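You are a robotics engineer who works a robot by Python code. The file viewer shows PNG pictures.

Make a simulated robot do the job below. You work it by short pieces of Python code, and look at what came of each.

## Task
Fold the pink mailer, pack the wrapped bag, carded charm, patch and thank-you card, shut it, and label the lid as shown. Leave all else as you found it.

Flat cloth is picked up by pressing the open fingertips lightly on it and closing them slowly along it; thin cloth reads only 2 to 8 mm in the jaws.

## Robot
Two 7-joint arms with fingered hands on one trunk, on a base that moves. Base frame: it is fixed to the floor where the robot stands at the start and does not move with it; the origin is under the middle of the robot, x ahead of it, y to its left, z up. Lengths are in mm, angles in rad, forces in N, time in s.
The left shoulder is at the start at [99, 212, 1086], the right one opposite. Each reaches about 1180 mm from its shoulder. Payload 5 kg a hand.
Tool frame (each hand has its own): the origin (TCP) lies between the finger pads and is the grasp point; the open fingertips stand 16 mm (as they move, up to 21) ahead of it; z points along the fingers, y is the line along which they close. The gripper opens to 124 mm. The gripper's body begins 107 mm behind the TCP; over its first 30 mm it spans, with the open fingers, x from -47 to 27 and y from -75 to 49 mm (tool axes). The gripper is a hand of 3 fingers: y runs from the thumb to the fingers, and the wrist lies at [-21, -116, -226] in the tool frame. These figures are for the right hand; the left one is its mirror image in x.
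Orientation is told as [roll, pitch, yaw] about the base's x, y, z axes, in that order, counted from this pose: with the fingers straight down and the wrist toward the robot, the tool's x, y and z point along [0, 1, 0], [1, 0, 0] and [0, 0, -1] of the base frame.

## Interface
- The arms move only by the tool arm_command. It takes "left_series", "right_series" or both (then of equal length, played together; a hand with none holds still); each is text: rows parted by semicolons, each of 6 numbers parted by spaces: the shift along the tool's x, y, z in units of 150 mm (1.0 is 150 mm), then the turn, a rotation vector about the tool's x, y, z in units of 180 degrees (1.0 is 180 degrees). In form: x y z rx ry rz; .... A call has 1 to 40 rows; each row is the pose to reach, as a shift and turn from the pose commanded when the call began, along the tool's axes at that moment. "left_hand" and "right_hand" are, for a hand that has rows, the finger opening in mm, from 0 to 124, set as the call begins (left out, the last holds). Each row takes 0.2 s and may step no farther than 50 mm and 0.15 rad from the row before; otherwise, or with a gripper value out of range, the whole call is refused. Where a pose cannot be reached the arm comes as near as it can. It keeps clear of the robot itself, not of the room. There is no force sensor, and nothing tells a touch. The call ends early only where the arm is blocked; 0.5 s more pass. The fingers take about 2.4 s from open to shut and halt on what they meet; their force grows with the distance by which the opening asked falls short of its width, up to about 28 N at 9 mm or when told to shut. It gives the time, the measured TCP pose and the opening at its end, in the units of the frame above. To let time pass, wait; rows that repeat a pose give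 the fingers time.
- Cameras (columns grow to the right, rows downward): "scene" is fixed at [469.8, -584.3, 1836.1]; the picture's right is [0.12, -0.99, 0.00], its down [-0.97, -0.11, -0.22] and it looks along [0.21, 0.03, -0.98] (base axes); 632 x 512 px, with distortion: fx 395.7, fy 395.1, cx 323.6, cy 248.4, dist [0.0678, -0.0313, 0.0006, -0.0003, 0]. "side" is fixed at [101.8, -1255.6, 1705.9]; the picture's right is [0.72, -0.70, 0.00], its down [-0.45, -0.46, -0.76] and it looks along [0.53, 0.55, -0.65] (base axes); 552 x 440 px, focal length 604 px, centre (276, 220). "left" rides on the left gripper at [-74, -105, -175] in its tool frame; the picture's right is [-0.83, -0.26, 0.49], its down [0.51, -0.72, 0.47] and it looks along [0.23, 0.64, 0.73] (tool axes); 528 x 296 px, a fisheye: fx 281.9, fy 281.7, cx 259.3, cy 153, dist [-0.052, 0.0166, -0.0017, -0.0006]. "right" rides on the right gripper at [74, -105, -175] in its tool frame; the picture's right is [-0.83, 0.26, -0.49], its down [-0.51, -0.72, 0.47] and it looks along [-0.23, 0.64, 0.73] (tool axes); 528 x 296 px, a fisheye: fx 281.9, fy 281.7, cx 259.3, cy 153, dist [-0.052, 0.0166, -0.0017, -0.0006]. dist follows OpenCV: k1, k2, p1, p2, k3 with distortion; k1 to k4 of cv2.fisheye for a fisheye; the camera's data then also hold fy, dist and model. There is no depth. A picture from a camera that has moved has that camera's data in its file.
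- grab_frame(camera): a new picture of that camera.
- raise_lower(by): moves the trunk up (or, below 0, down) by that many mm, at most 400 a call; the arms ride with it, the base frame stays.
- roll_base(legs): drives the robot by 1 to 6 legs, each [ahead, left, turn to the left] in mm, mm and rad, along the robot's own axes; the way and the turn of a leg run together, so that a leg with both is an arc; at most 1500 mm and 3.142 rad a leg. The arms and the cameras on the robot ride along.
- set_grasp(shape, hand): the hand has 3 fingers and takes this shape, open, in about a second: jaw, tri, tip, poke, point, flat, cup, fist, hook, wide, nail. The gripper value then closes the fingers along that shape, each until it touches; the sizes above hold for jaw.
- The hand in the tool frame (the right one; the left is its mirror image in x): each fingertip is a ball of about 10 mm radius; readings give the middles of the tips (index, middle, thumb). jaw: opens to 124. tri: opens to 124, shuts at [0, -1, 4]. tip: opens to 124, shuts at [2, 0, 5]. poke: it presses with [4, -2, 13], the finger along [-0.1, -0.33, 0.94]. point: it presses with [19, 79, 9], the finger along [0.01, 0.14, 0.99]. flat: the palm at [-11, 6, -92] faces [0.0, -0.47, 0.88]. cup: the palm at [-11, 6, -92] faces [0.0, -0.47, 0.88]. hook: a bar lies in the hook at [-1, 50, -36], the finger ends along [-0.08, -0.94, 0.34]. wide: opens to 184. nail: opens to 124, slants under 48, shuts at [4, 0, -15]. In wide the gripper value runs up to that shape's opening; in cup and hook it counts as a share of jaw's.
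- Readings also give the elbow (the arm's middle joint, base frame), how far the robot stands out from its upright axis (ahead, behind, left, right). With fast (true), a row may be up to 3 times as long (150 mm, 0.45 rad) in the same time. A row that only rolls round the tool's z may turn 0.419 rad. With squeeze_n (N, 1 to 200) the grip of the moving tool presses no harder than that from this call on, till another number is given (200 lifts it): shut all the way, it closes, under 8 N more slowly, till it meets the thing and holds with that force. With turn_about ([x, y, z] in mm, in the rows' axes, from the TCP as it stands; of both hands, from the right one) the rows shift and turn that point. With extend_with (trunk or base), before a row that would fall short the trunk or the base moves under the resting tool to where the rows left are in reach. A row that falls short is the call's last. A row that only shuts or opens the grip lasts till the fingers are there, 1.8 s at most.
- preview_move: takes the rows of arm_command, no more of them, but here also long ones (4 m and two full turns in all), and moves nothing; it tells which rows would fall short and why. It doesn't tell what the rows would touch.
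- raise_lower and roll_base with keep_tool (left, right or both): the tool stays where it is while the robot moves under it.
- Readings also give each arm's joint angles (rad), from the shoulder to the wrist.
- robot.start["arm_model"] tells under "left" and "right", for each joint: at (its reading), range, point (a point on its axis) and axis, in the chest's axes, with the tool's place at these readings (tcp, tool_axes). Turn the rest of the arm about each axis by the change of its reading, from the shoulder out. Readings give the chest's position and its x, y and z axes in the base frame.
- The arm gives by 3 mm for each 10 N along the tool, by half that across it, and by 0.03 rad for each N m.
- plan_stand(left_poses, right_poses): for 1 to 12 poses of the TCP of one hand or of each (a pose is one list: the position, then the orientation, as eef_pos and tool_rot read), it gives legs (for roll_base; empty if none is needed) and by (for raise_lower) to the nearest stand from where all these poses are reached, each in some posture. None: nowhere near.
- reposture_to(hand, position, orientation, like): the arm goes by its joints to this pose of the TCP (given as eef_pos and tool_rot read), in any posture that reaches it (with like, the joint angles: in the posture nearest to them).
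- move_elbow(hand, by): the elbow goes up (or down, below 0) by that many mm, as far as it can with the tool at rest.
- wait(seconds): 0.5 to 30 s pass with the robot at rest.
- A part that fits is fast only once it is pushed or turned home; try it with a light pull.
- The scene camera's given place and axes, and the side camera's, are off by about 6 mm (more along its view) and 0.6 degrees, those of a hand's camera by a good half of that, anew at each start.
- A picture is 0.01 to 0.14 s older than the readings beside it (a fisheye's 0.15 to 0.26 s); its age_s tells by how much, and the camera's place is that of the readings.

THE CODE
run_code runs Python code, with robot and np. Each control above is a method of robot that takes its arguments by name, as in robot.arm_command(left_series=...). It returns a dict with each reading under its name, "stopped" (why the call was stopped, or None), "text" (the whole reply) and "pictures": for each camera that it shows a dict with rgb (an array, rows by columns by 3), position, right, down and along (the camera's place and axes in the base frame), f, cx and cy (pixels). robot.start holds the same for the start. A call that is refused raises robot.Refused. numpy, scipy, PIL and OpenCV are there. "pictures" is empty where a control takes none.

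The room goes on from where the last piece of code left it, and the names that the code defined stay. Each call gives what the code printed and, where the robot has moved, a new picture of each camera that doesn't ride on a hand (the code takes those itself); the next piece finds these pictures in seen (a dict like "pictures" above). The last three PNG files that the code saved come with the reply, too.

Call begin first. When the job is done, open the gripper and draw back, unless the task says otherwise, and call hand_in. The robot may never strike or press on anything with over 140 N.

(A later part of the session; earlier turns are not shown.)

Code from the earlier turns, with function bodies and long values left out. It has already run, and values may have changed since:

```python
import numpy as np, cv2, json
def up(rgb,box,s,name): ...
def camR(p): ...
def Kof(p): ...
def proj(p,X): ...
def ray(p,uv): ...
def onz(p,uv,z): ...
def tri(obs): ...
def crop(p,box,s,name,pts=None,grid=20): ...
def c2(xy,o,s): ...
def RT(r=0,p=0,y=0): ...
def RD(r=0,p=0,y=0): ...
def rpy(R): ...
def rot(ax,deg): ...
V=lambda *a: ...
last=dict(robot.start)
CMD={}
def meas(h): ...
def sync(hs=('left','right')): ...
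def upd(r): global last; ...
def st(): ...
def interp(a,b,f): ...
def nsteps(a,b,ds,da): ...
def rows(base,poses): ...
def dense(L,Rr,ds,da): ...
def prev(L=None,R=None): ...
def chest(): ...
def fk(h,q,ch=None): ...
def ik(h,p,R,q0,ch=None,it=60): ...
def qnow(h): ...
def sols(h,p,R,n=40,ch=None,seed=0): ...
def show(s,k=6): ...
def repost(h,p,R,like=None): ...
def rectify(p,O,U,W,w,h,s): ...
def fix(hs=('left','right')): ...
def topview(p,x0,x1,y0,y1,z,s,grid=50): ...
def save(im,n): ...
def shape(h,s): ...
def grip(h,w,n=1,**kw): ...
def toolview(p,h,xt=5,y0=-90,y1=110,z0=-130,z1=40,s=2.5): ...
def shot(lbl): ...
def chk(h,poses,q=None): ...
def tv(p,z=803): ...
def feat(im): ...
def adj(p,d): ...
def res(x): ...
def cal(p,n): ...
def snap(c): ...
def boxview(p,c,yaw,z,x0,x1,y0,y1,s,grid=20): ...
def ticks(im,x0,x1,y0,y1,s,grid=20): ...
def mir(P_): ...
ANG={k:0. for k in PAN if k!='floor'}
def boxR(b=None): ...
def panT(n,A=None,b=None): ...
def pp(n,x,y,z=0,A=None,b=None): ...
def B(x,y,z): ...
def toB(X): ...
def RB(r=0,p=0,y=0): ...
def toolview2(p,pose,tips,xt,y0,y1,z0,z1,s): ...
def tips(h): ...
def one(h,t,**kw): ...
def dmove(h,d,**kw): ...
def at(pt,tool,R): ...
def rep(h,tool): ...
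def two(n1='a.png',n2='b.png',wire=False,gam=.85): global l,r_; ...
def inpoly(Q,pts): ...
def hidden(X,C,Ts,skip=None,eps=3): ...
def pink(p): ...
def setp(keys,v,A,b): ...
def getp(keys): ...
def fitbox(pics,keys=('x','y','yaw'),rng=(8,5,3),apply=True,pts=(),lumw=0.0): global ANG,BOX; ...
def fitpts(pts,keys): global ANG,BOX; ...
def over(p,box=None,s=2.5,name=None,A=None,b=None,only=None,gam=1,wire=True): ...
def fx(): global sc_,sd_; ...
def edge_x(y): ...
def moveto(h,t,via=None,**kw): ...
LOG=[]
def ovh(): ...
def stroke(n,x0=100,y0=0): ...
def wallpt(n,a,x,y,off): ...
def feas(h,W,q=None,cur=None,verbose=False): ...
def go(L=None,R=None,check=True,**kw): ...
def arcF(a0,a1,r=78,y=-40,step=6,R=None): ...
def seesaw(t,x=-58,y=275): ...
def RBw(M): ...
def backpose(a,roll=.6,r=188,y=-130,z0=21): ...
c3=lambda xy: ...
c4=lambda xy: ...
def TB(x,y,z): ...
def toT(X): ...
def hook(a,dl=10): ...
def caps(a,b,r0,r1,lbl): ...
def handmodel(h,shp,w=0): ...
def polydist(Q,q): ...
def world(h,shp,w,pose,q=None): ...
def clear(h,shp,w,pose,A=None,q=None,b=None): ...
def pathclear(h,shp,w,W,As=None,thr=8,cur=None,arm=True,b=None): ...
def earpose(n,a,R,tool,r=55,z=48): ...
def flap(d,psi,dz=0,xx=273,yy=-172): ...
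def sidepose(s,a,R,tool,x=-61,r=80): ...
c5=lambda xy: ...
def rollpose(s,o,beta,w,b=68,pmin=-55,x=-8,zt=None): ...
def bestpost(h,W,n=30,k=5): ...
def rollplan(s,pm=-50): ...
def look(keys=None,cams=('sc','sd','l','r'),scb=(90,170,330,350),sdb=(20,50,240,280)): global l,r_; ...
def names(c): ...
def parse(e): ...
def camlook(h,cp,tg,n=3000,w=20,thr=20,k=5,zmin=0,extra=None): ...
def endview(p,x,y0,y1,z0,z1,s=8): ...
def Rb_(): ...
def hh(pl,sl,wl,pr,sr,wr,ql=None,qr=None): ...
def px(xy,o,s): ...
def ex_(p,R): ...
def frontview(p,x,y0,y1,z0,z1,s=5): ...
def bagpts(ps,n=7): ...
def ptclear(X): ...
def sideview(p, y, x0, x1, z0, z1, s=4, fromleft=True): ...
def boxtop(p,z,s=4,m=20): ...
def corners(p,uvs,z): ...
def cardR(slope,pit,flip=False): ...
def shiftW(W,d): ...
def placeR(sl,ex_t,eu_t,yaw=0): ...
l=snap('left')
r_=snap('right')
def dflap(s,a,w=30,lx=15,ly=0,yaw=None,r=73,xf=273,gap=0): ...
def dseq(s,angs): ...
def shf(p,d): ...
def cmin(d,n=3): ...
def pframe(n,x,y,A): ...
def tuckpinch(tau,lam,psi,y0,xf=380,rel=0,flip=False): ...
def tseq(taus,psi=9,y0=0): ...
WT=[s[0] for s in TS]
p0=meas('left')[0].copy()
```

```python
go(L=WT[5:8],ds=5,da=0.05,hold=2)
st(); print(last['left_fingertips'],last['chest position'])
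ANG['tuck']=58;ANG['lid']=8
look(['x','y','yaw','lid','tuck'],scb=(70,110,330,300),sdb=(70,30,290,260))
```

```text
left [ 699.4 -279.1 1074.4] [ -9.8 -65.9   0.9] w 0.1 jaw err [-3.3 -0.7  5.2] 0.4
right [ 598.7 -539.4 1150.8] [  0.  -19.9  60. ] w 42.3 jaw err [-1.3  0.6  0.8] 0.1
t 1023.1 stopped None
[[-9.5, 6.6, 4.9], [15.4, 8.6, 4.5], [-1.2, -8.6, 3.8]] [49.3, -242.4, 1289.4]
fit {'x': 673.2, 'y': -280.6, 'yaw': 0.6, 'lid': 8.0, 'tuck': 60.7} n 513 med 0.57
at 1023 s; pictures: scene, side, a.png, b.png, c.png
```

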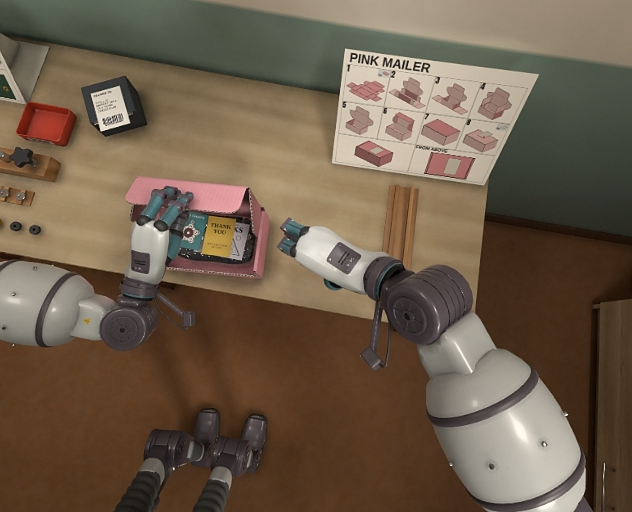

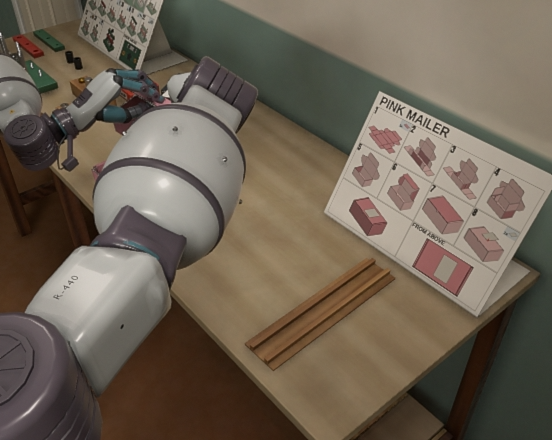

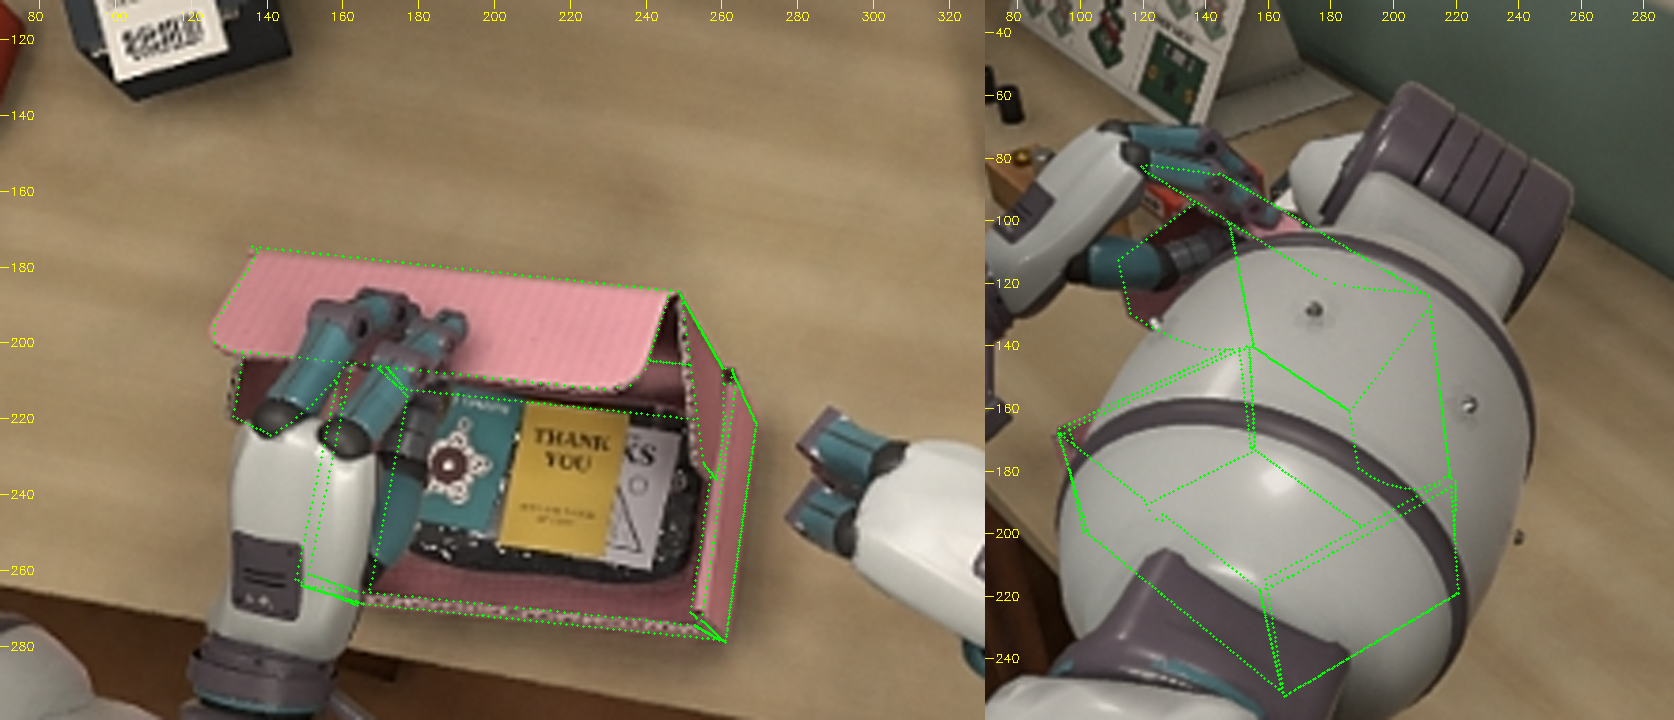

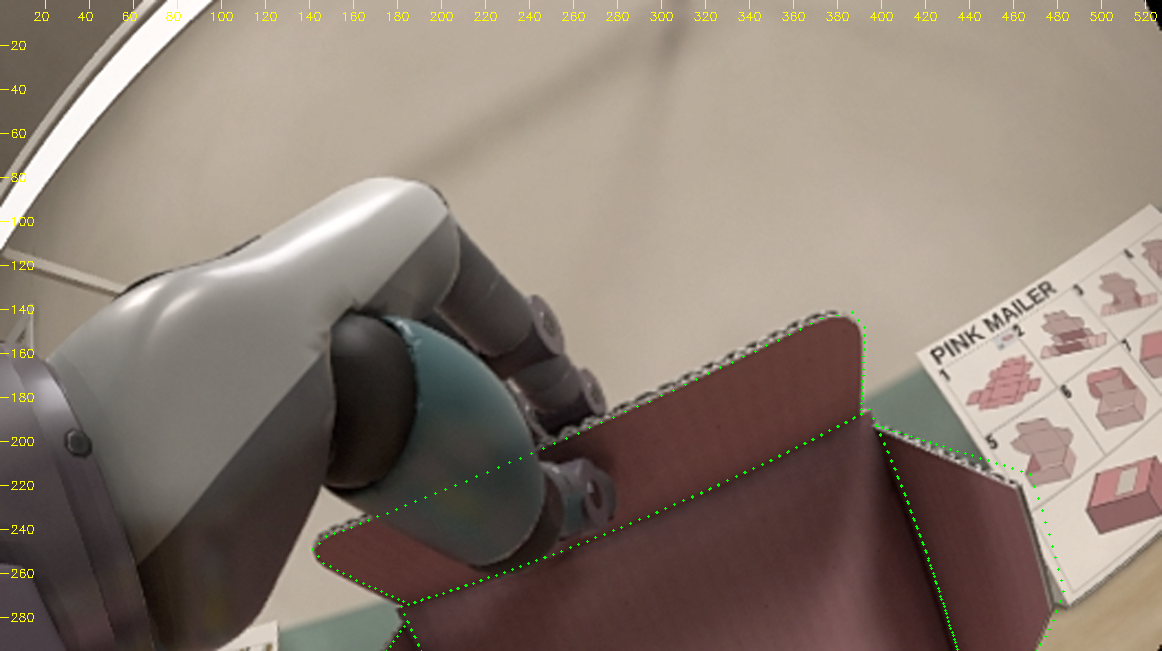

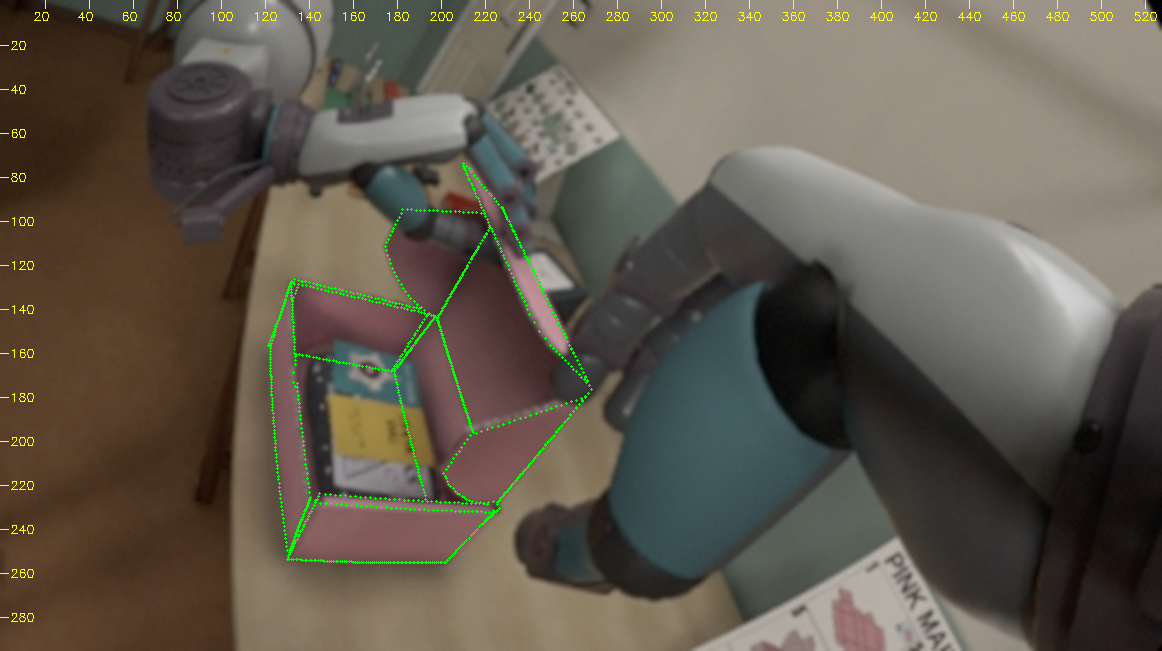

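```python
go(L=[shf(p,V(2,0,-3)) for p in WT[8:]],ds=5,da=0.05,hold=2)
st(); print(last['left_fingertips'],last['chest position'])
ANG['tuck']=91;ANG['lid']=6
look(['x','y','yaw','lid','tuck'],scb=(70,110,330,300),sdb=(70,30,290,260))
```

```text
left [ 698.3 -279.2 1049.3] [ -9.7 -84.3   0.8] w 0.1 jaw err [-2.9 -0.8  5.6] 0.1
right [ 599.  -539.8 1150.6] [  0.  -19.9  60. ] w 42.3 jaw err [-1.   0.2  0.6] 0.1
t 1025.0 stopped None
[[-7.4, 7.3, 5.3], [15.3, 6.7, 5.1], [0.2, -9.8, 3.1]] [49.7, -242.8, 1289.3]
fit {'x': 672.7, 'y': -280.6, 'yaw': 0.4, 'lid': 5.9, 'tuck': 91.1} n 478 med 0.52
at 1025 s; pictures: scene, side, a.png, b.png, c.png
```

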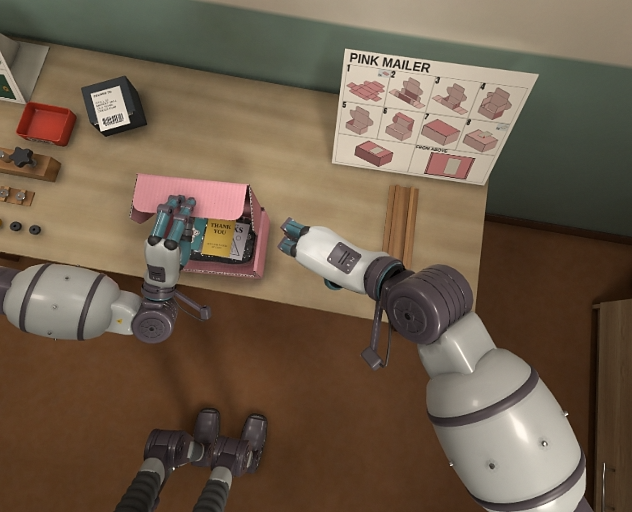

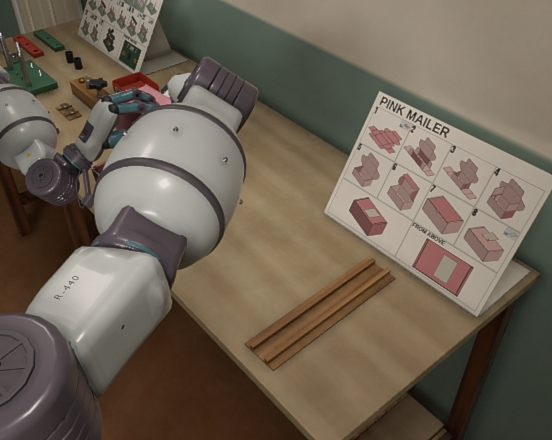

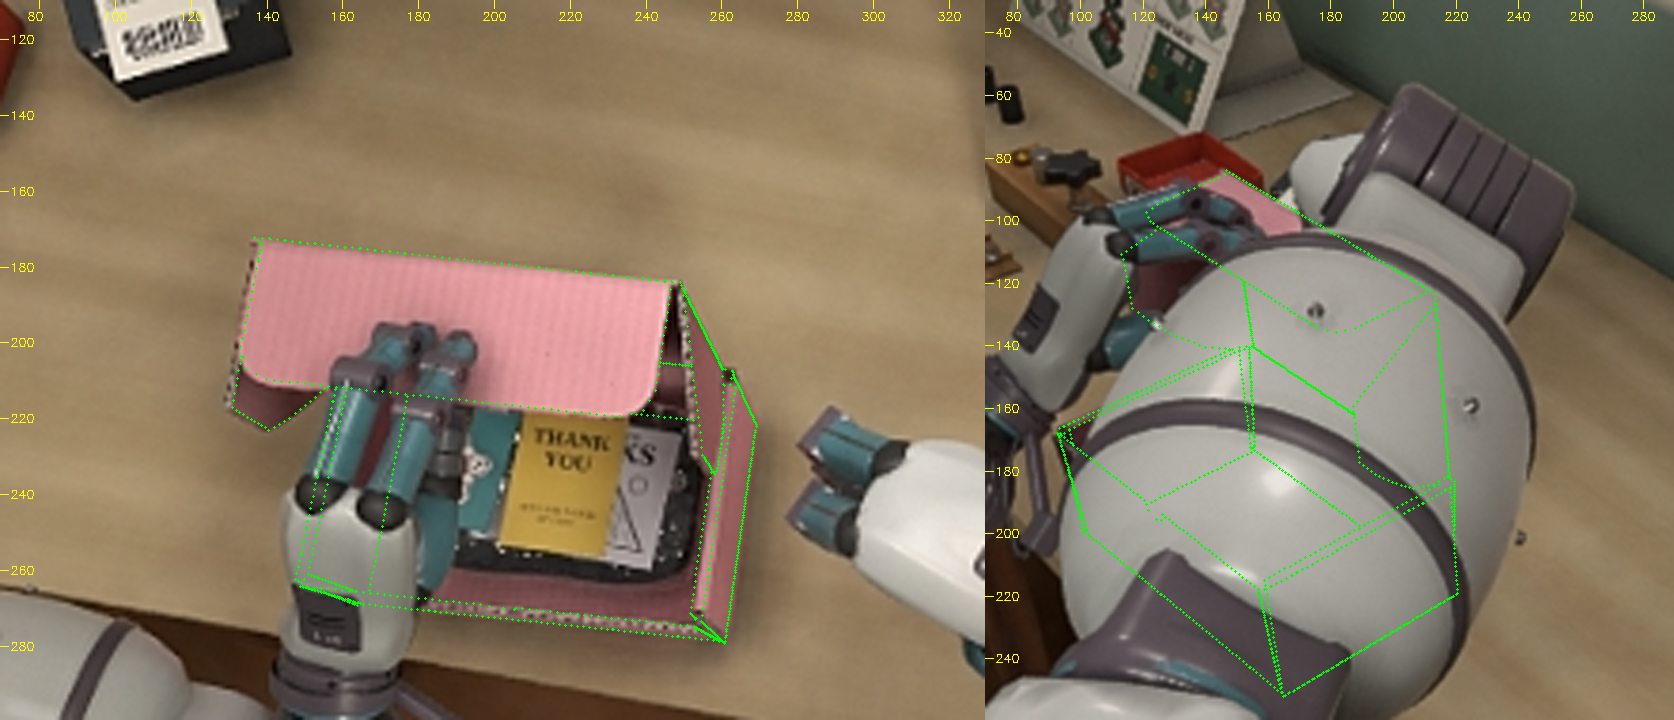

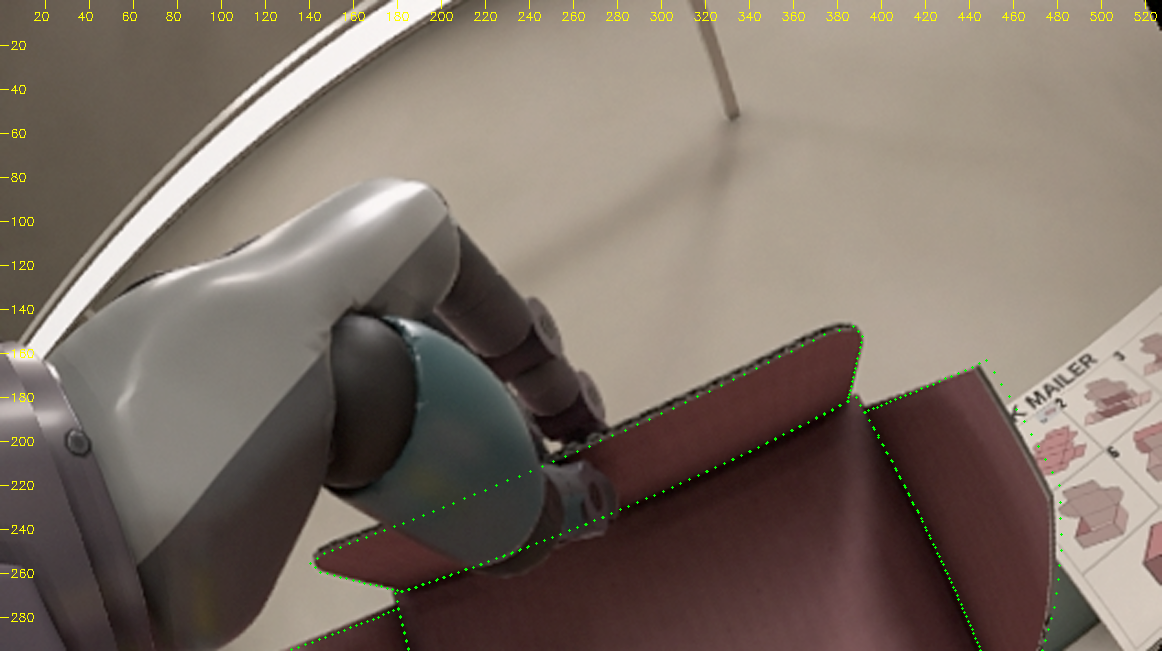

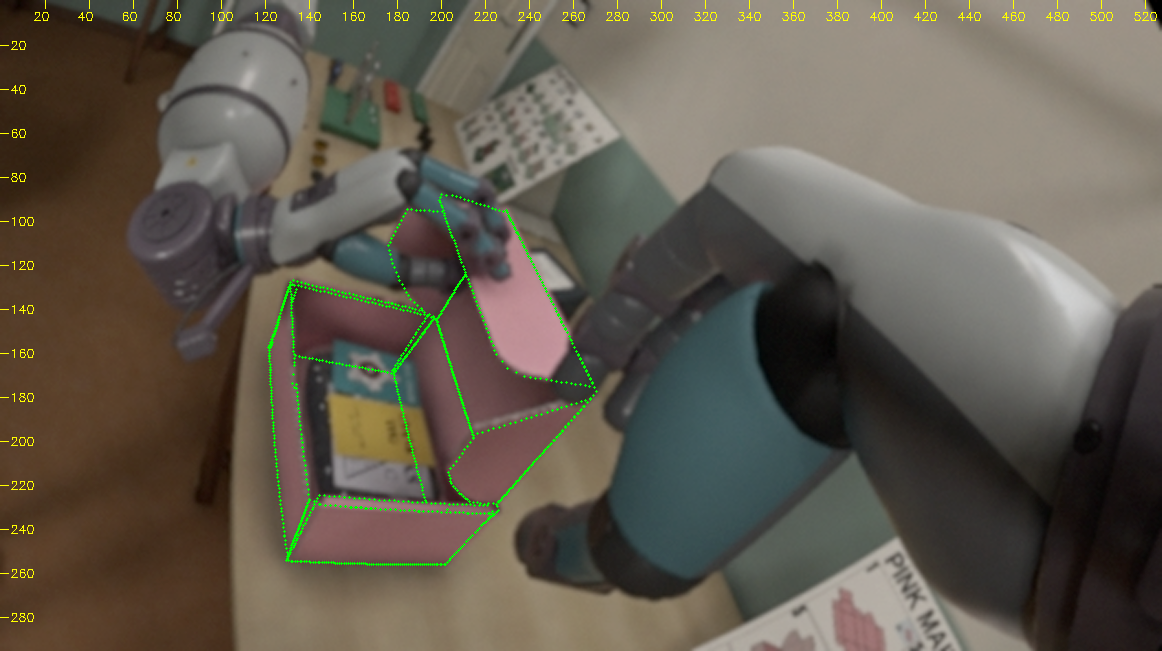

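```python
pe=shf(WT[-1],V(4,0,-9))
print(cmin({k:v for k,v in clear('left','jaw',2,shf(pe,V(-3,0,5.5)),q=qnow('left')).items() if k[1]!='tuck'},3))
go(L=[pe],ds=4,hold=2)
st()
go(L=[shf(WT[9],V(3,0,-4)),shf(WT[8],V(5,0,-4)),shf(WT[7],V(8,0,-4)),shf(WT[6],V(12,0,-3))],ds=6,da=0.06)
grip('left',30,n=1)
c=CMD['left']
go(L=[(c[0]-c[1][:,2]*60,c[1])],ds=12)
go(L=[(V(590,-150,1180),RD(-5,-30,-35))])
sync(['left']); st()
ANG['tuck']=58;ANG['lid']=1
look(['x','y','yaw','lid','tuck','dL','dR'],scb=(70,110,330,300),sdb=(70,30,290,260))
```

```text
[('middletip', 'lid', 38.5), ('indextip', 'lid', 42.4), ('thumbtip', 'lid', 44.2)]
left [ 702.5 -278.9 1045.1] [ -9.  -84.3   0.2] w 0.1 jaw err [-0.7 -0.5  7.4] 0.2
right [ 599.  -539.8 1150.4] [  0.1 -19.9  60. ] w 42.3 jaw err [-1.   0.2  0.4] 0.2
t 1025.9 stopped None
infeasible left waypoint 0 [2.03, 1.04, -1.74, 2.51, 0.09, -1.02, 1.61]
Traceback (most recent call last):
  File "code192", line 9, in <module>
    go(L=[(V(590,-150,1180),RD(-5,-30,-35))])
    ~~^^^^^^^^^^^^^^^^^^^^^^^^^^^^^^^^^^^^^^^
  File "code35", line 17, in go
    if w is not None and not feas(h,w): raise RuntimeError('not moved')
                                        ^^^^^^^^^^^^^^^^^^^^^^^^^^^^^^^
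RuntimeError: not moved
at 1032 s; pictures: scene, side
```

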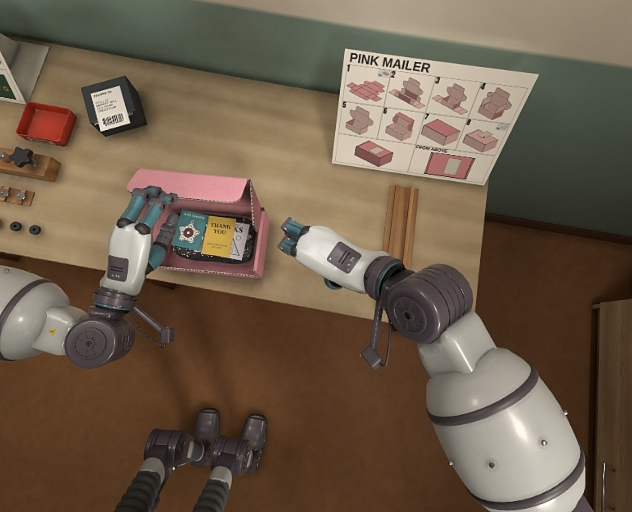

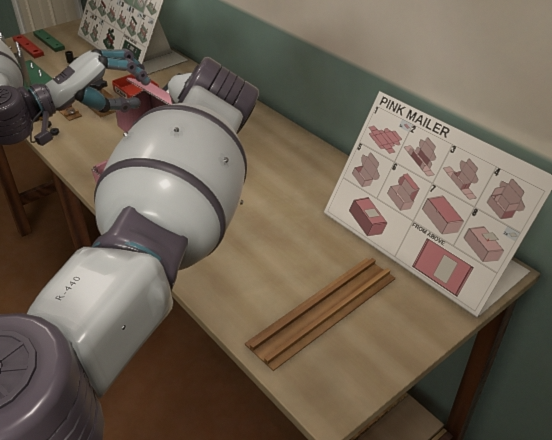

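```python
sync(['left']); st()
Wr=[(V(670,-120,1170),RD(-5,-25,-30)),(V(620,-20,1160),RD(0,-15,-60))]
pathclear('left','jaw',30,Wr,thr=10)
go(L=Wr)
sync(['left']); st()
ANG['tuck']=58;ANG['lid']=1
look(['x','y','yaw','lid','tuck','dL','dR'],scb=(70,110,330,300),sdb=(70,30,290,260))
```

```text
left [ 669.5 -269.8 1109.6] [ -9.6 -57.6   0.7] w 29.5 jaw err [0. 0. 0.] 0.0
right [ 599.2 -539.3 1149. ] [  0.2 -19.9  60. ] w 42.3 jaw err [-0.8  0.7 -1. ] 0.2
t 1031.5 stopped None
left clear: 
left [ 618.9  -19.  1159.3] [  0.1 -14.8 -59.9] w 29.7 jaw err [0. 0. 0.] 0.0
right [ 599.1 -539.2 1149.1] [  0.2 -19.9  60. ] w 42.3 jaw err [-0.9  0.8 -0.9] 0.2
t 1035.2 stopped None
fit {'x': 672.8, 'y': -280.3, 'yaw': 0.6, 'lid': 1.2, 'tuck': 55.7, 'dL': 79.5, 'dR': 79.1} n 885 med 0.67
at 1035 s; pictures: scene, side, a.png, b.png, c.png
```

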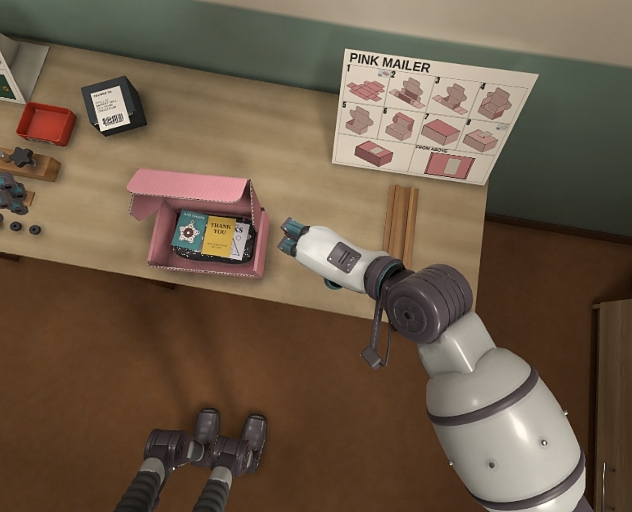

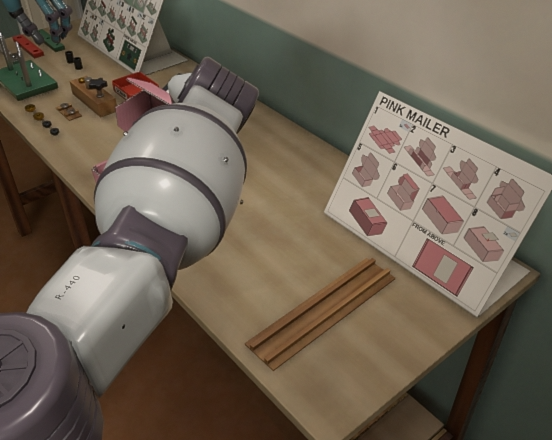

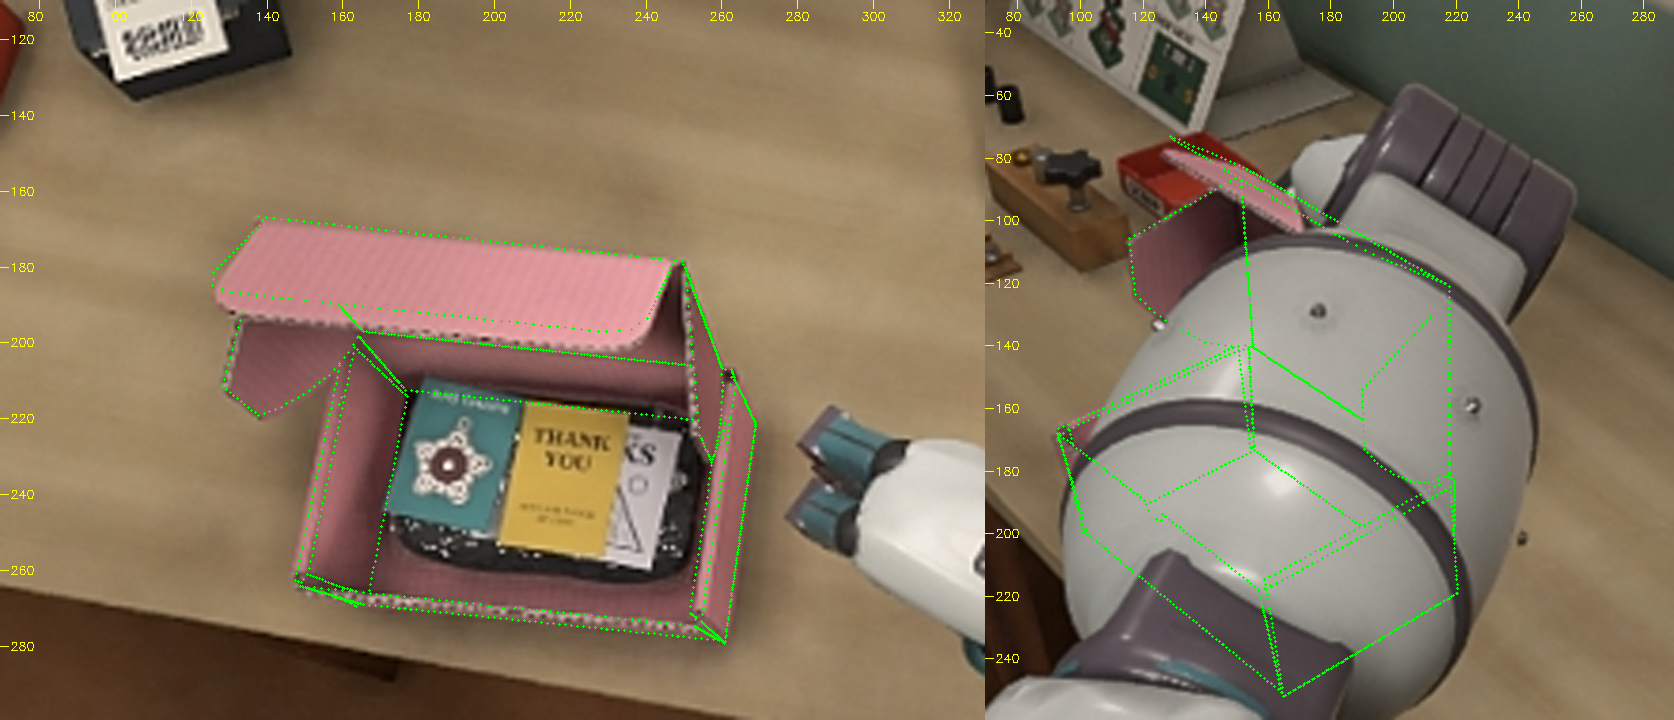

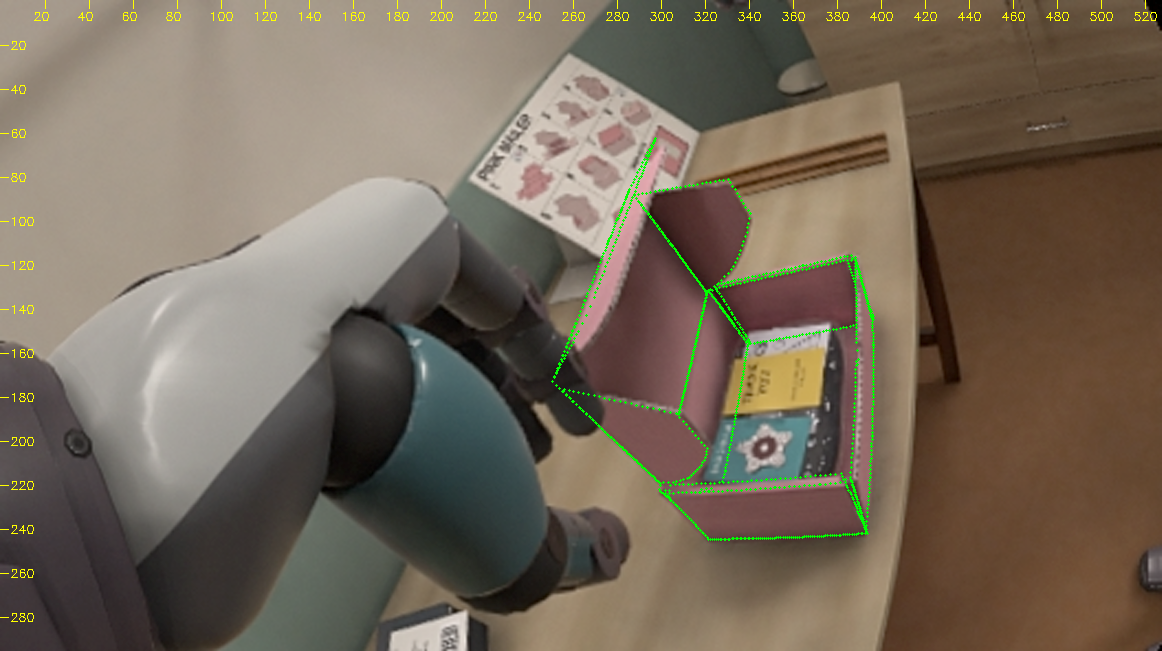

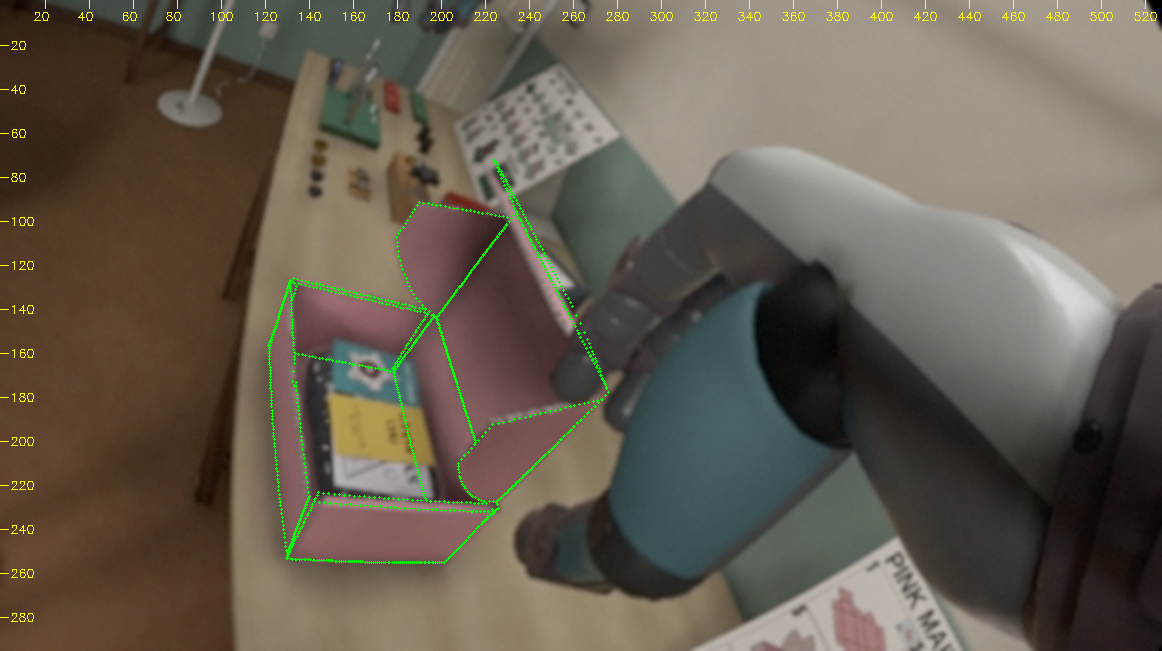

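```python
ANG['tuck']=66
fitbox([sc_,sd_,l,r_],['x','y','yaw','lid','tuck','dL','dR'])
def Aof(phi,tau=None):
    A=dict(ANG); A['lid']=180-A['B']-phi
    if tau is not None: A['tuck']=tau
    return A
def lidpose(phi,a,pitch,w,y0=0,gap=0,h='left',tau=None,yaw=0):
    A=Aof(phi,tau); R=RB(0,pitch,yaw)
    P=pp('lid',326-a,y0,-11-gap,A)
    return (P-R@V(4 if h=='left' else -4,10+w/2,4.5),R),A
ph0=180-ANG['B']-ANG['lid']; print(ph0)
C1=[lidpose(ph0,28,12,124,gap=10)]+[lidpose(p,a,pt,124) for p,a,pt in ((ph0,28,12),(85,28,12),(78,28,12),(71,28,12),(64,28,11),(57,28,10),(50,30,8),(45,30,4))]
A1=[(V(660,-170,1200),RD(0,0,-25)),shf(C1[0][0],V(0,0,100))]
print(feas('left',A1+[c[0] for c in C1],verbose=True))
pathclear('left','jaw',124,A1+[C1[0][0]],thr=10)
for c in C1: print(np.round(c[0][0],1),cmin(clear('left','jaw',124,c[0],c[1]),5),round(float(hh(c[0],'jaw',124,CMD['right'],'jaw',42)[0])))
```

```text
fit {'x': 672.9, 'y': -280.1, 'yaw': 0.6, 'lid': 1.2, 'tuck': 63.6, 'dL': 79.4, 'dR': 79.2} n 895 med 0.57
94.21311259544284
left ok margin 0.34 lowest elbow 1352 [2.4, 0.4, -2.13, 2.16, 1.08, -1.18, 1.92]
True
left clear: index2/lid 8@2, index2/tuck 8@2, middletip/lid 8@2, indextip/lid 8@2, middletip/tuck 8@2, indextip/tuck 8@2, middle2/lid 10@2, middle2/tuck 10@2
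[ 720.1 -283.6 1038.6] [('index2', 'lid', 7.6), ('index2', 'tuck', 7.6), ('indextip', 'lid', 9.3), ('middletip', 'lid', 9.9), ('index1', 'lid', 10.5)] 125
[ 710.1 -283.7 1039.3] [('index2', 'lid', -2.0), ('index2', 'tuck', -1.8), ('indextip', 'lid', -0.7), ('middletip', 'lid', -0.1), ('middle2', 'lid', 0.8)] 124
[ 690.2 -283.9 1040.9] [('middletip', 'lid', -0.1), ('indextip', 'lid', -0.1), ('index2', 'lid', 1.0), ('index2', 'tuck', 2.6), ('middle2', 'lid', 2.9)] 120
[ 675.1 -284.1 1040. ] [('middletip', 'lid', -0.2), ('indextip', 'lid', -0.2), ('index2', 'lid', 2.7), ('middle2', 'lid', 4.5), ('index2', 'tuck', 5.4)] 119
[ 660.2 -284.3 1037.3] [('middletip', 'lid', -0.3), ('indextip', 'lid', -0.3), ('index2', 'lid', 4.2), ('middle2', 'lid', 6.0), ('index2', 'tuck', 8.2)] 119
[ 645.5 -284.4 1031.5] [('middletip', 'lid', -0.3), ('indextip', 'lid', -0.3), ('index2', 'lid', 5.5), ('middle2', 'lid', 7.1), ('index2', 'tuck', 10.6)] 120
[ 631.4 -284.6 1024.1] [('middletip', 'lid', -0.3), ('indextip', 'lid', -0.3), ('index2', 'lid', 6.7), ('middle2', 'lid', 8.2), ('index2', 'tuck', 13.0)] 123
[ 619.2 -284.7 1012.2] [('middletip', 'lid', -0.4), ('indextip', 'lid', -0.4), ('index2', 'lid', 7.7), ('middle2', 'lid', 9.0), ('index2', 'tuck', 15.7)] 129
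[ 609.9 -284.8 1000.8] [('middletip', 'lid', -0.4), ('indextip', 'lid', -0.4), ('index2', 'lid', 7.9), ('middle2', 'lid', 9.2), ('index2', 'tuck', 15.9)] 140
at 1035 s; pictures: none, as the robot has not moved
```

```python
OBS=(V(650,-600,985),RD(0,-40,72))
print(feas('right',[OBS],verbose=True))
go(R=[OBS],rh=100)
print(last['right_elbow'])
upd(robot.move_elbow(hand='right',by=-200)); sync(['right']); print(last['right_elbow'],np.round(qnow('right'),2))
go(L=A1,lh=124); fix(['left'])
go(L=[C1[0][0]],ds=15)
st()
look(['x','y','yaw','lid','tuck','dL','dR'],scb=(70,110,330,300),sdb=(70,30,290,260))
```

```text
right ok margin 0.00 lowest elbow 1198 [1.25, 1.34, -1.13, 1.65, 2.86, -0.94, -1.72]
True
[179.6, -914.3, 1199.8]
[159.9, -825.6, 994.0] [ 0.6  0.9 -0.   1.6  2.1 -1.3 -1.2]
left [ 719.5 -280.6 1032.5] [ 0.1 12.7  0.6] w 118.3 jaw err [-0.6  3.  -6.1] 0.7
right [ 647.9 -599.8  980.6] [  0.2 -39.6  71.7] w 101.5 jaw err [ 0.4  1.2 -2.7] 0.3
t 1046.3 stopped None
fit {'x': 673.7, 'y': -279.3, 'yaw': 1.0, 'lid': 1.6, 'tuck': 68.4, 'dL': 82.0, 'dR': 78.8} n 847 med 0.76
at 1046 s; pictures: scene, side, a.png, b.png, c.png
```

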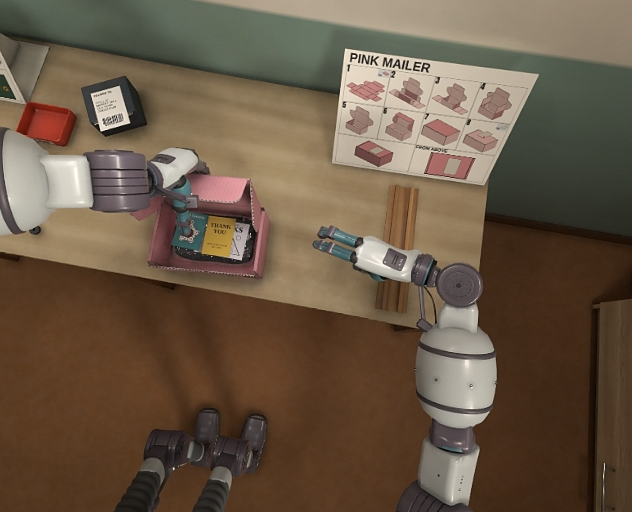

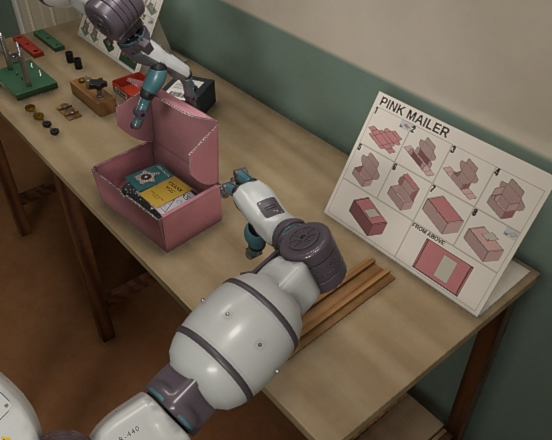

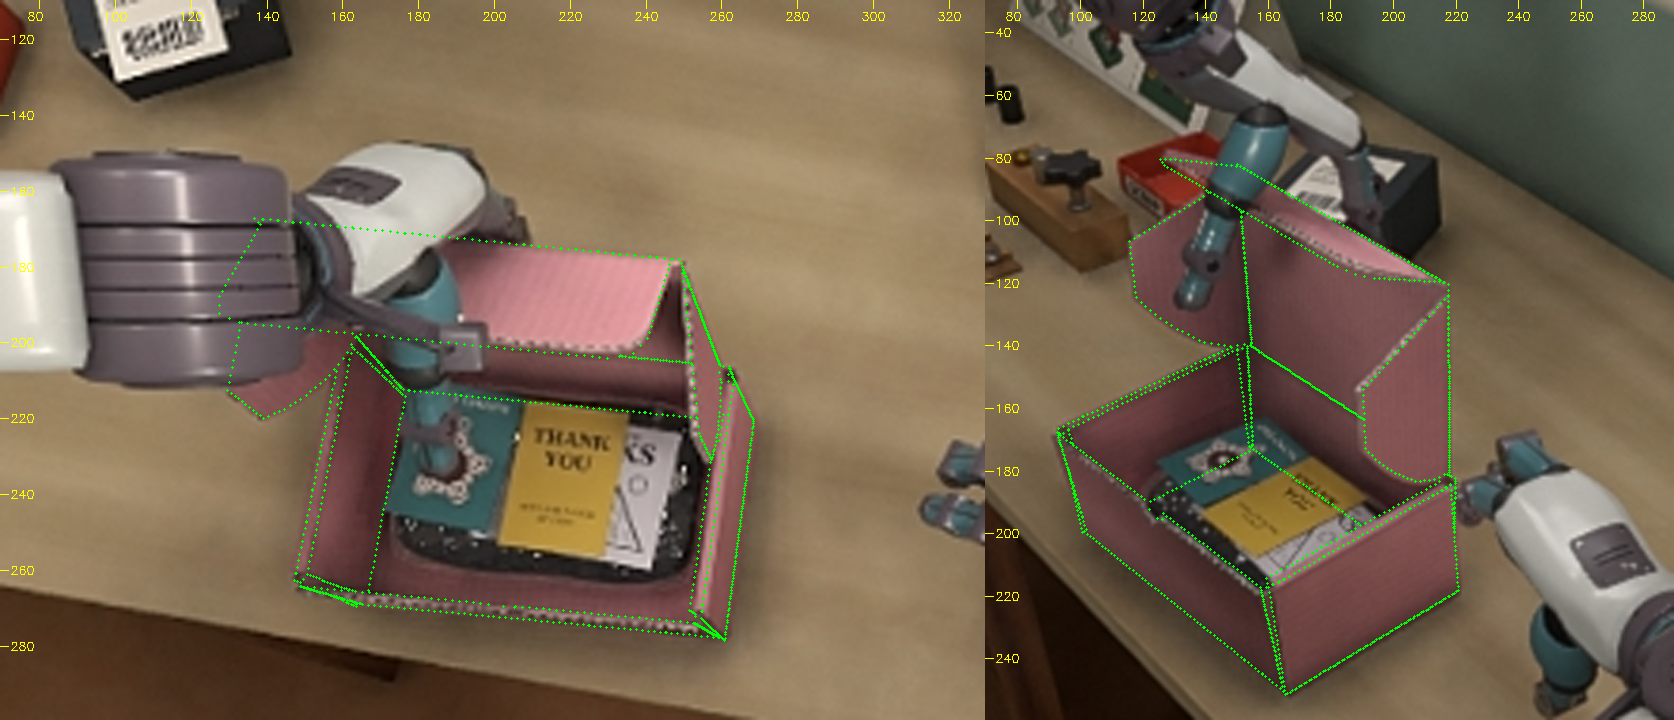

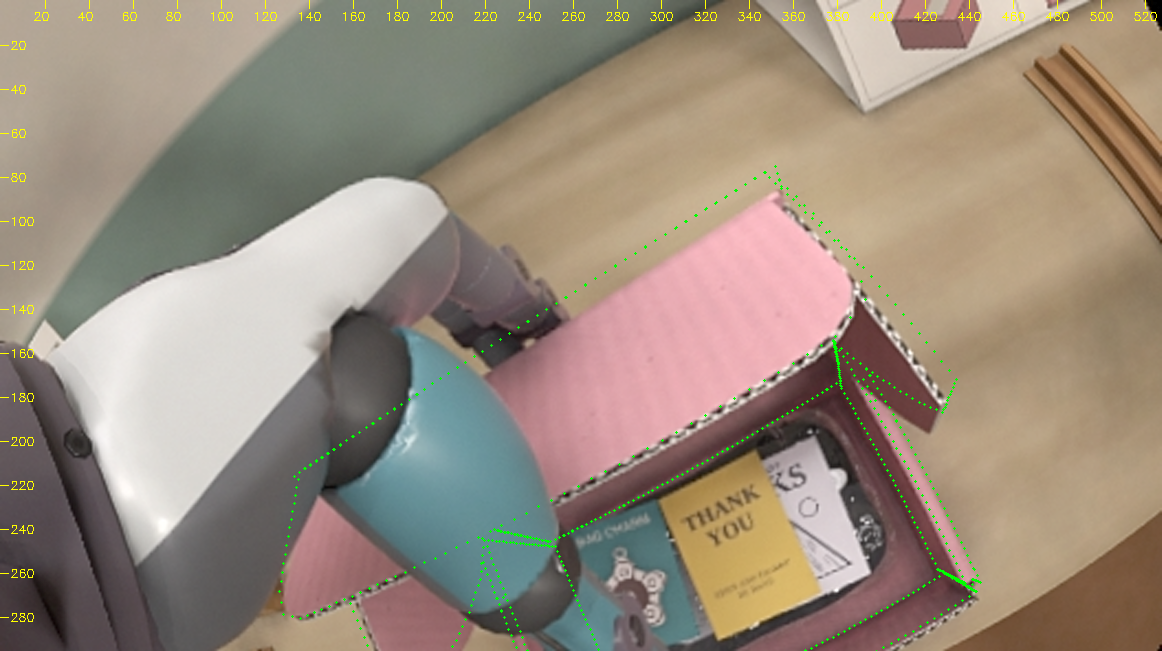

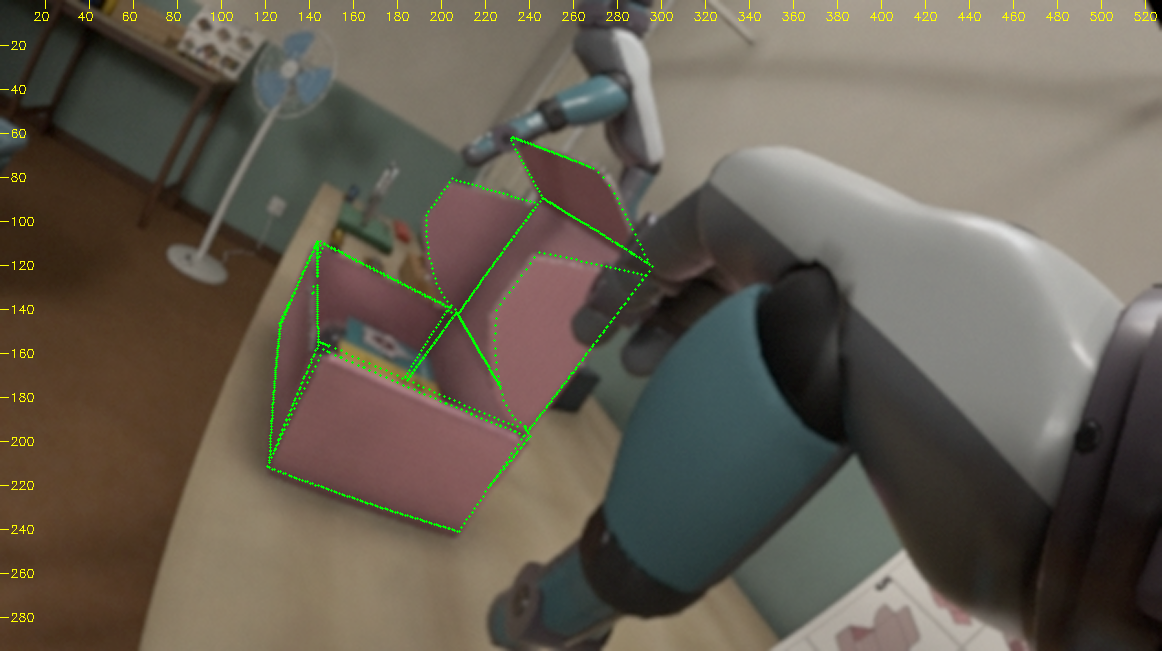

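```python
upd(robot.wait(seconds=0.5)); st()
fix(['left']); st()
go(L=[c[0] for c in C1[1:5]],ds=6,da=0.05,hold=1)
st(); print(last['left_fingertips'])
ANG.update(Aof(71))
look(['x','y','yaw','lid','tuck','dL','dR'],scb=(70,110,330,300),sdb=(70,30,290,260))
```

```text
left [ 720.6 -282.7 1037.5] [-0.1 12.3  0.6] w 118.3 jaw err [ 0.5  0.9 -1.1] 0.3
right [ 649.4 -600.8  984.4] [ -0.2 -39.4  72. ] w 101.5 jaw err [1.9 0.2 1.1] 0.4
t 1046.8 stopped None
left [ 718.4 -283.2 1040. ] [ 0.  11.8  0.6] w 118.3 jaw err [-1.7  0.4  1.4] 0.2
right [ 649.2 -600.9  984.5] [ -0.1 -39.8  72. ] w 101.5 jaw err [1.7 0.1 1.2] 0.1
t 1047.2 stopped None
left [ 660.1 -282.6 1037.2] [ 0.  11.7  0.5] w 115.6 jaw err [-0.1  1.7 -0.1] 0.3
right [ 649.3 -600.8  984.3] [ -0.1 -39.8  72. ] w 101.5 jaw err [1.8 0.2 1. ] 0.1
t 1050.3 stopped None
[[-7.9, 71.6, 2.0], [14.4, 71.3, 4.4], [-0.7, -71.4, 1.8]]
fit {'x': 660.4, 'y': -280.5, 'yaw': -0.6, 'lid': 17.7, 'tuck': 63.0, 'dL': 87.9, 'dR': 82.4} n 741 med 0.73
at 1051 s; pictures: scene, side, a.png, b.png, c.png
```

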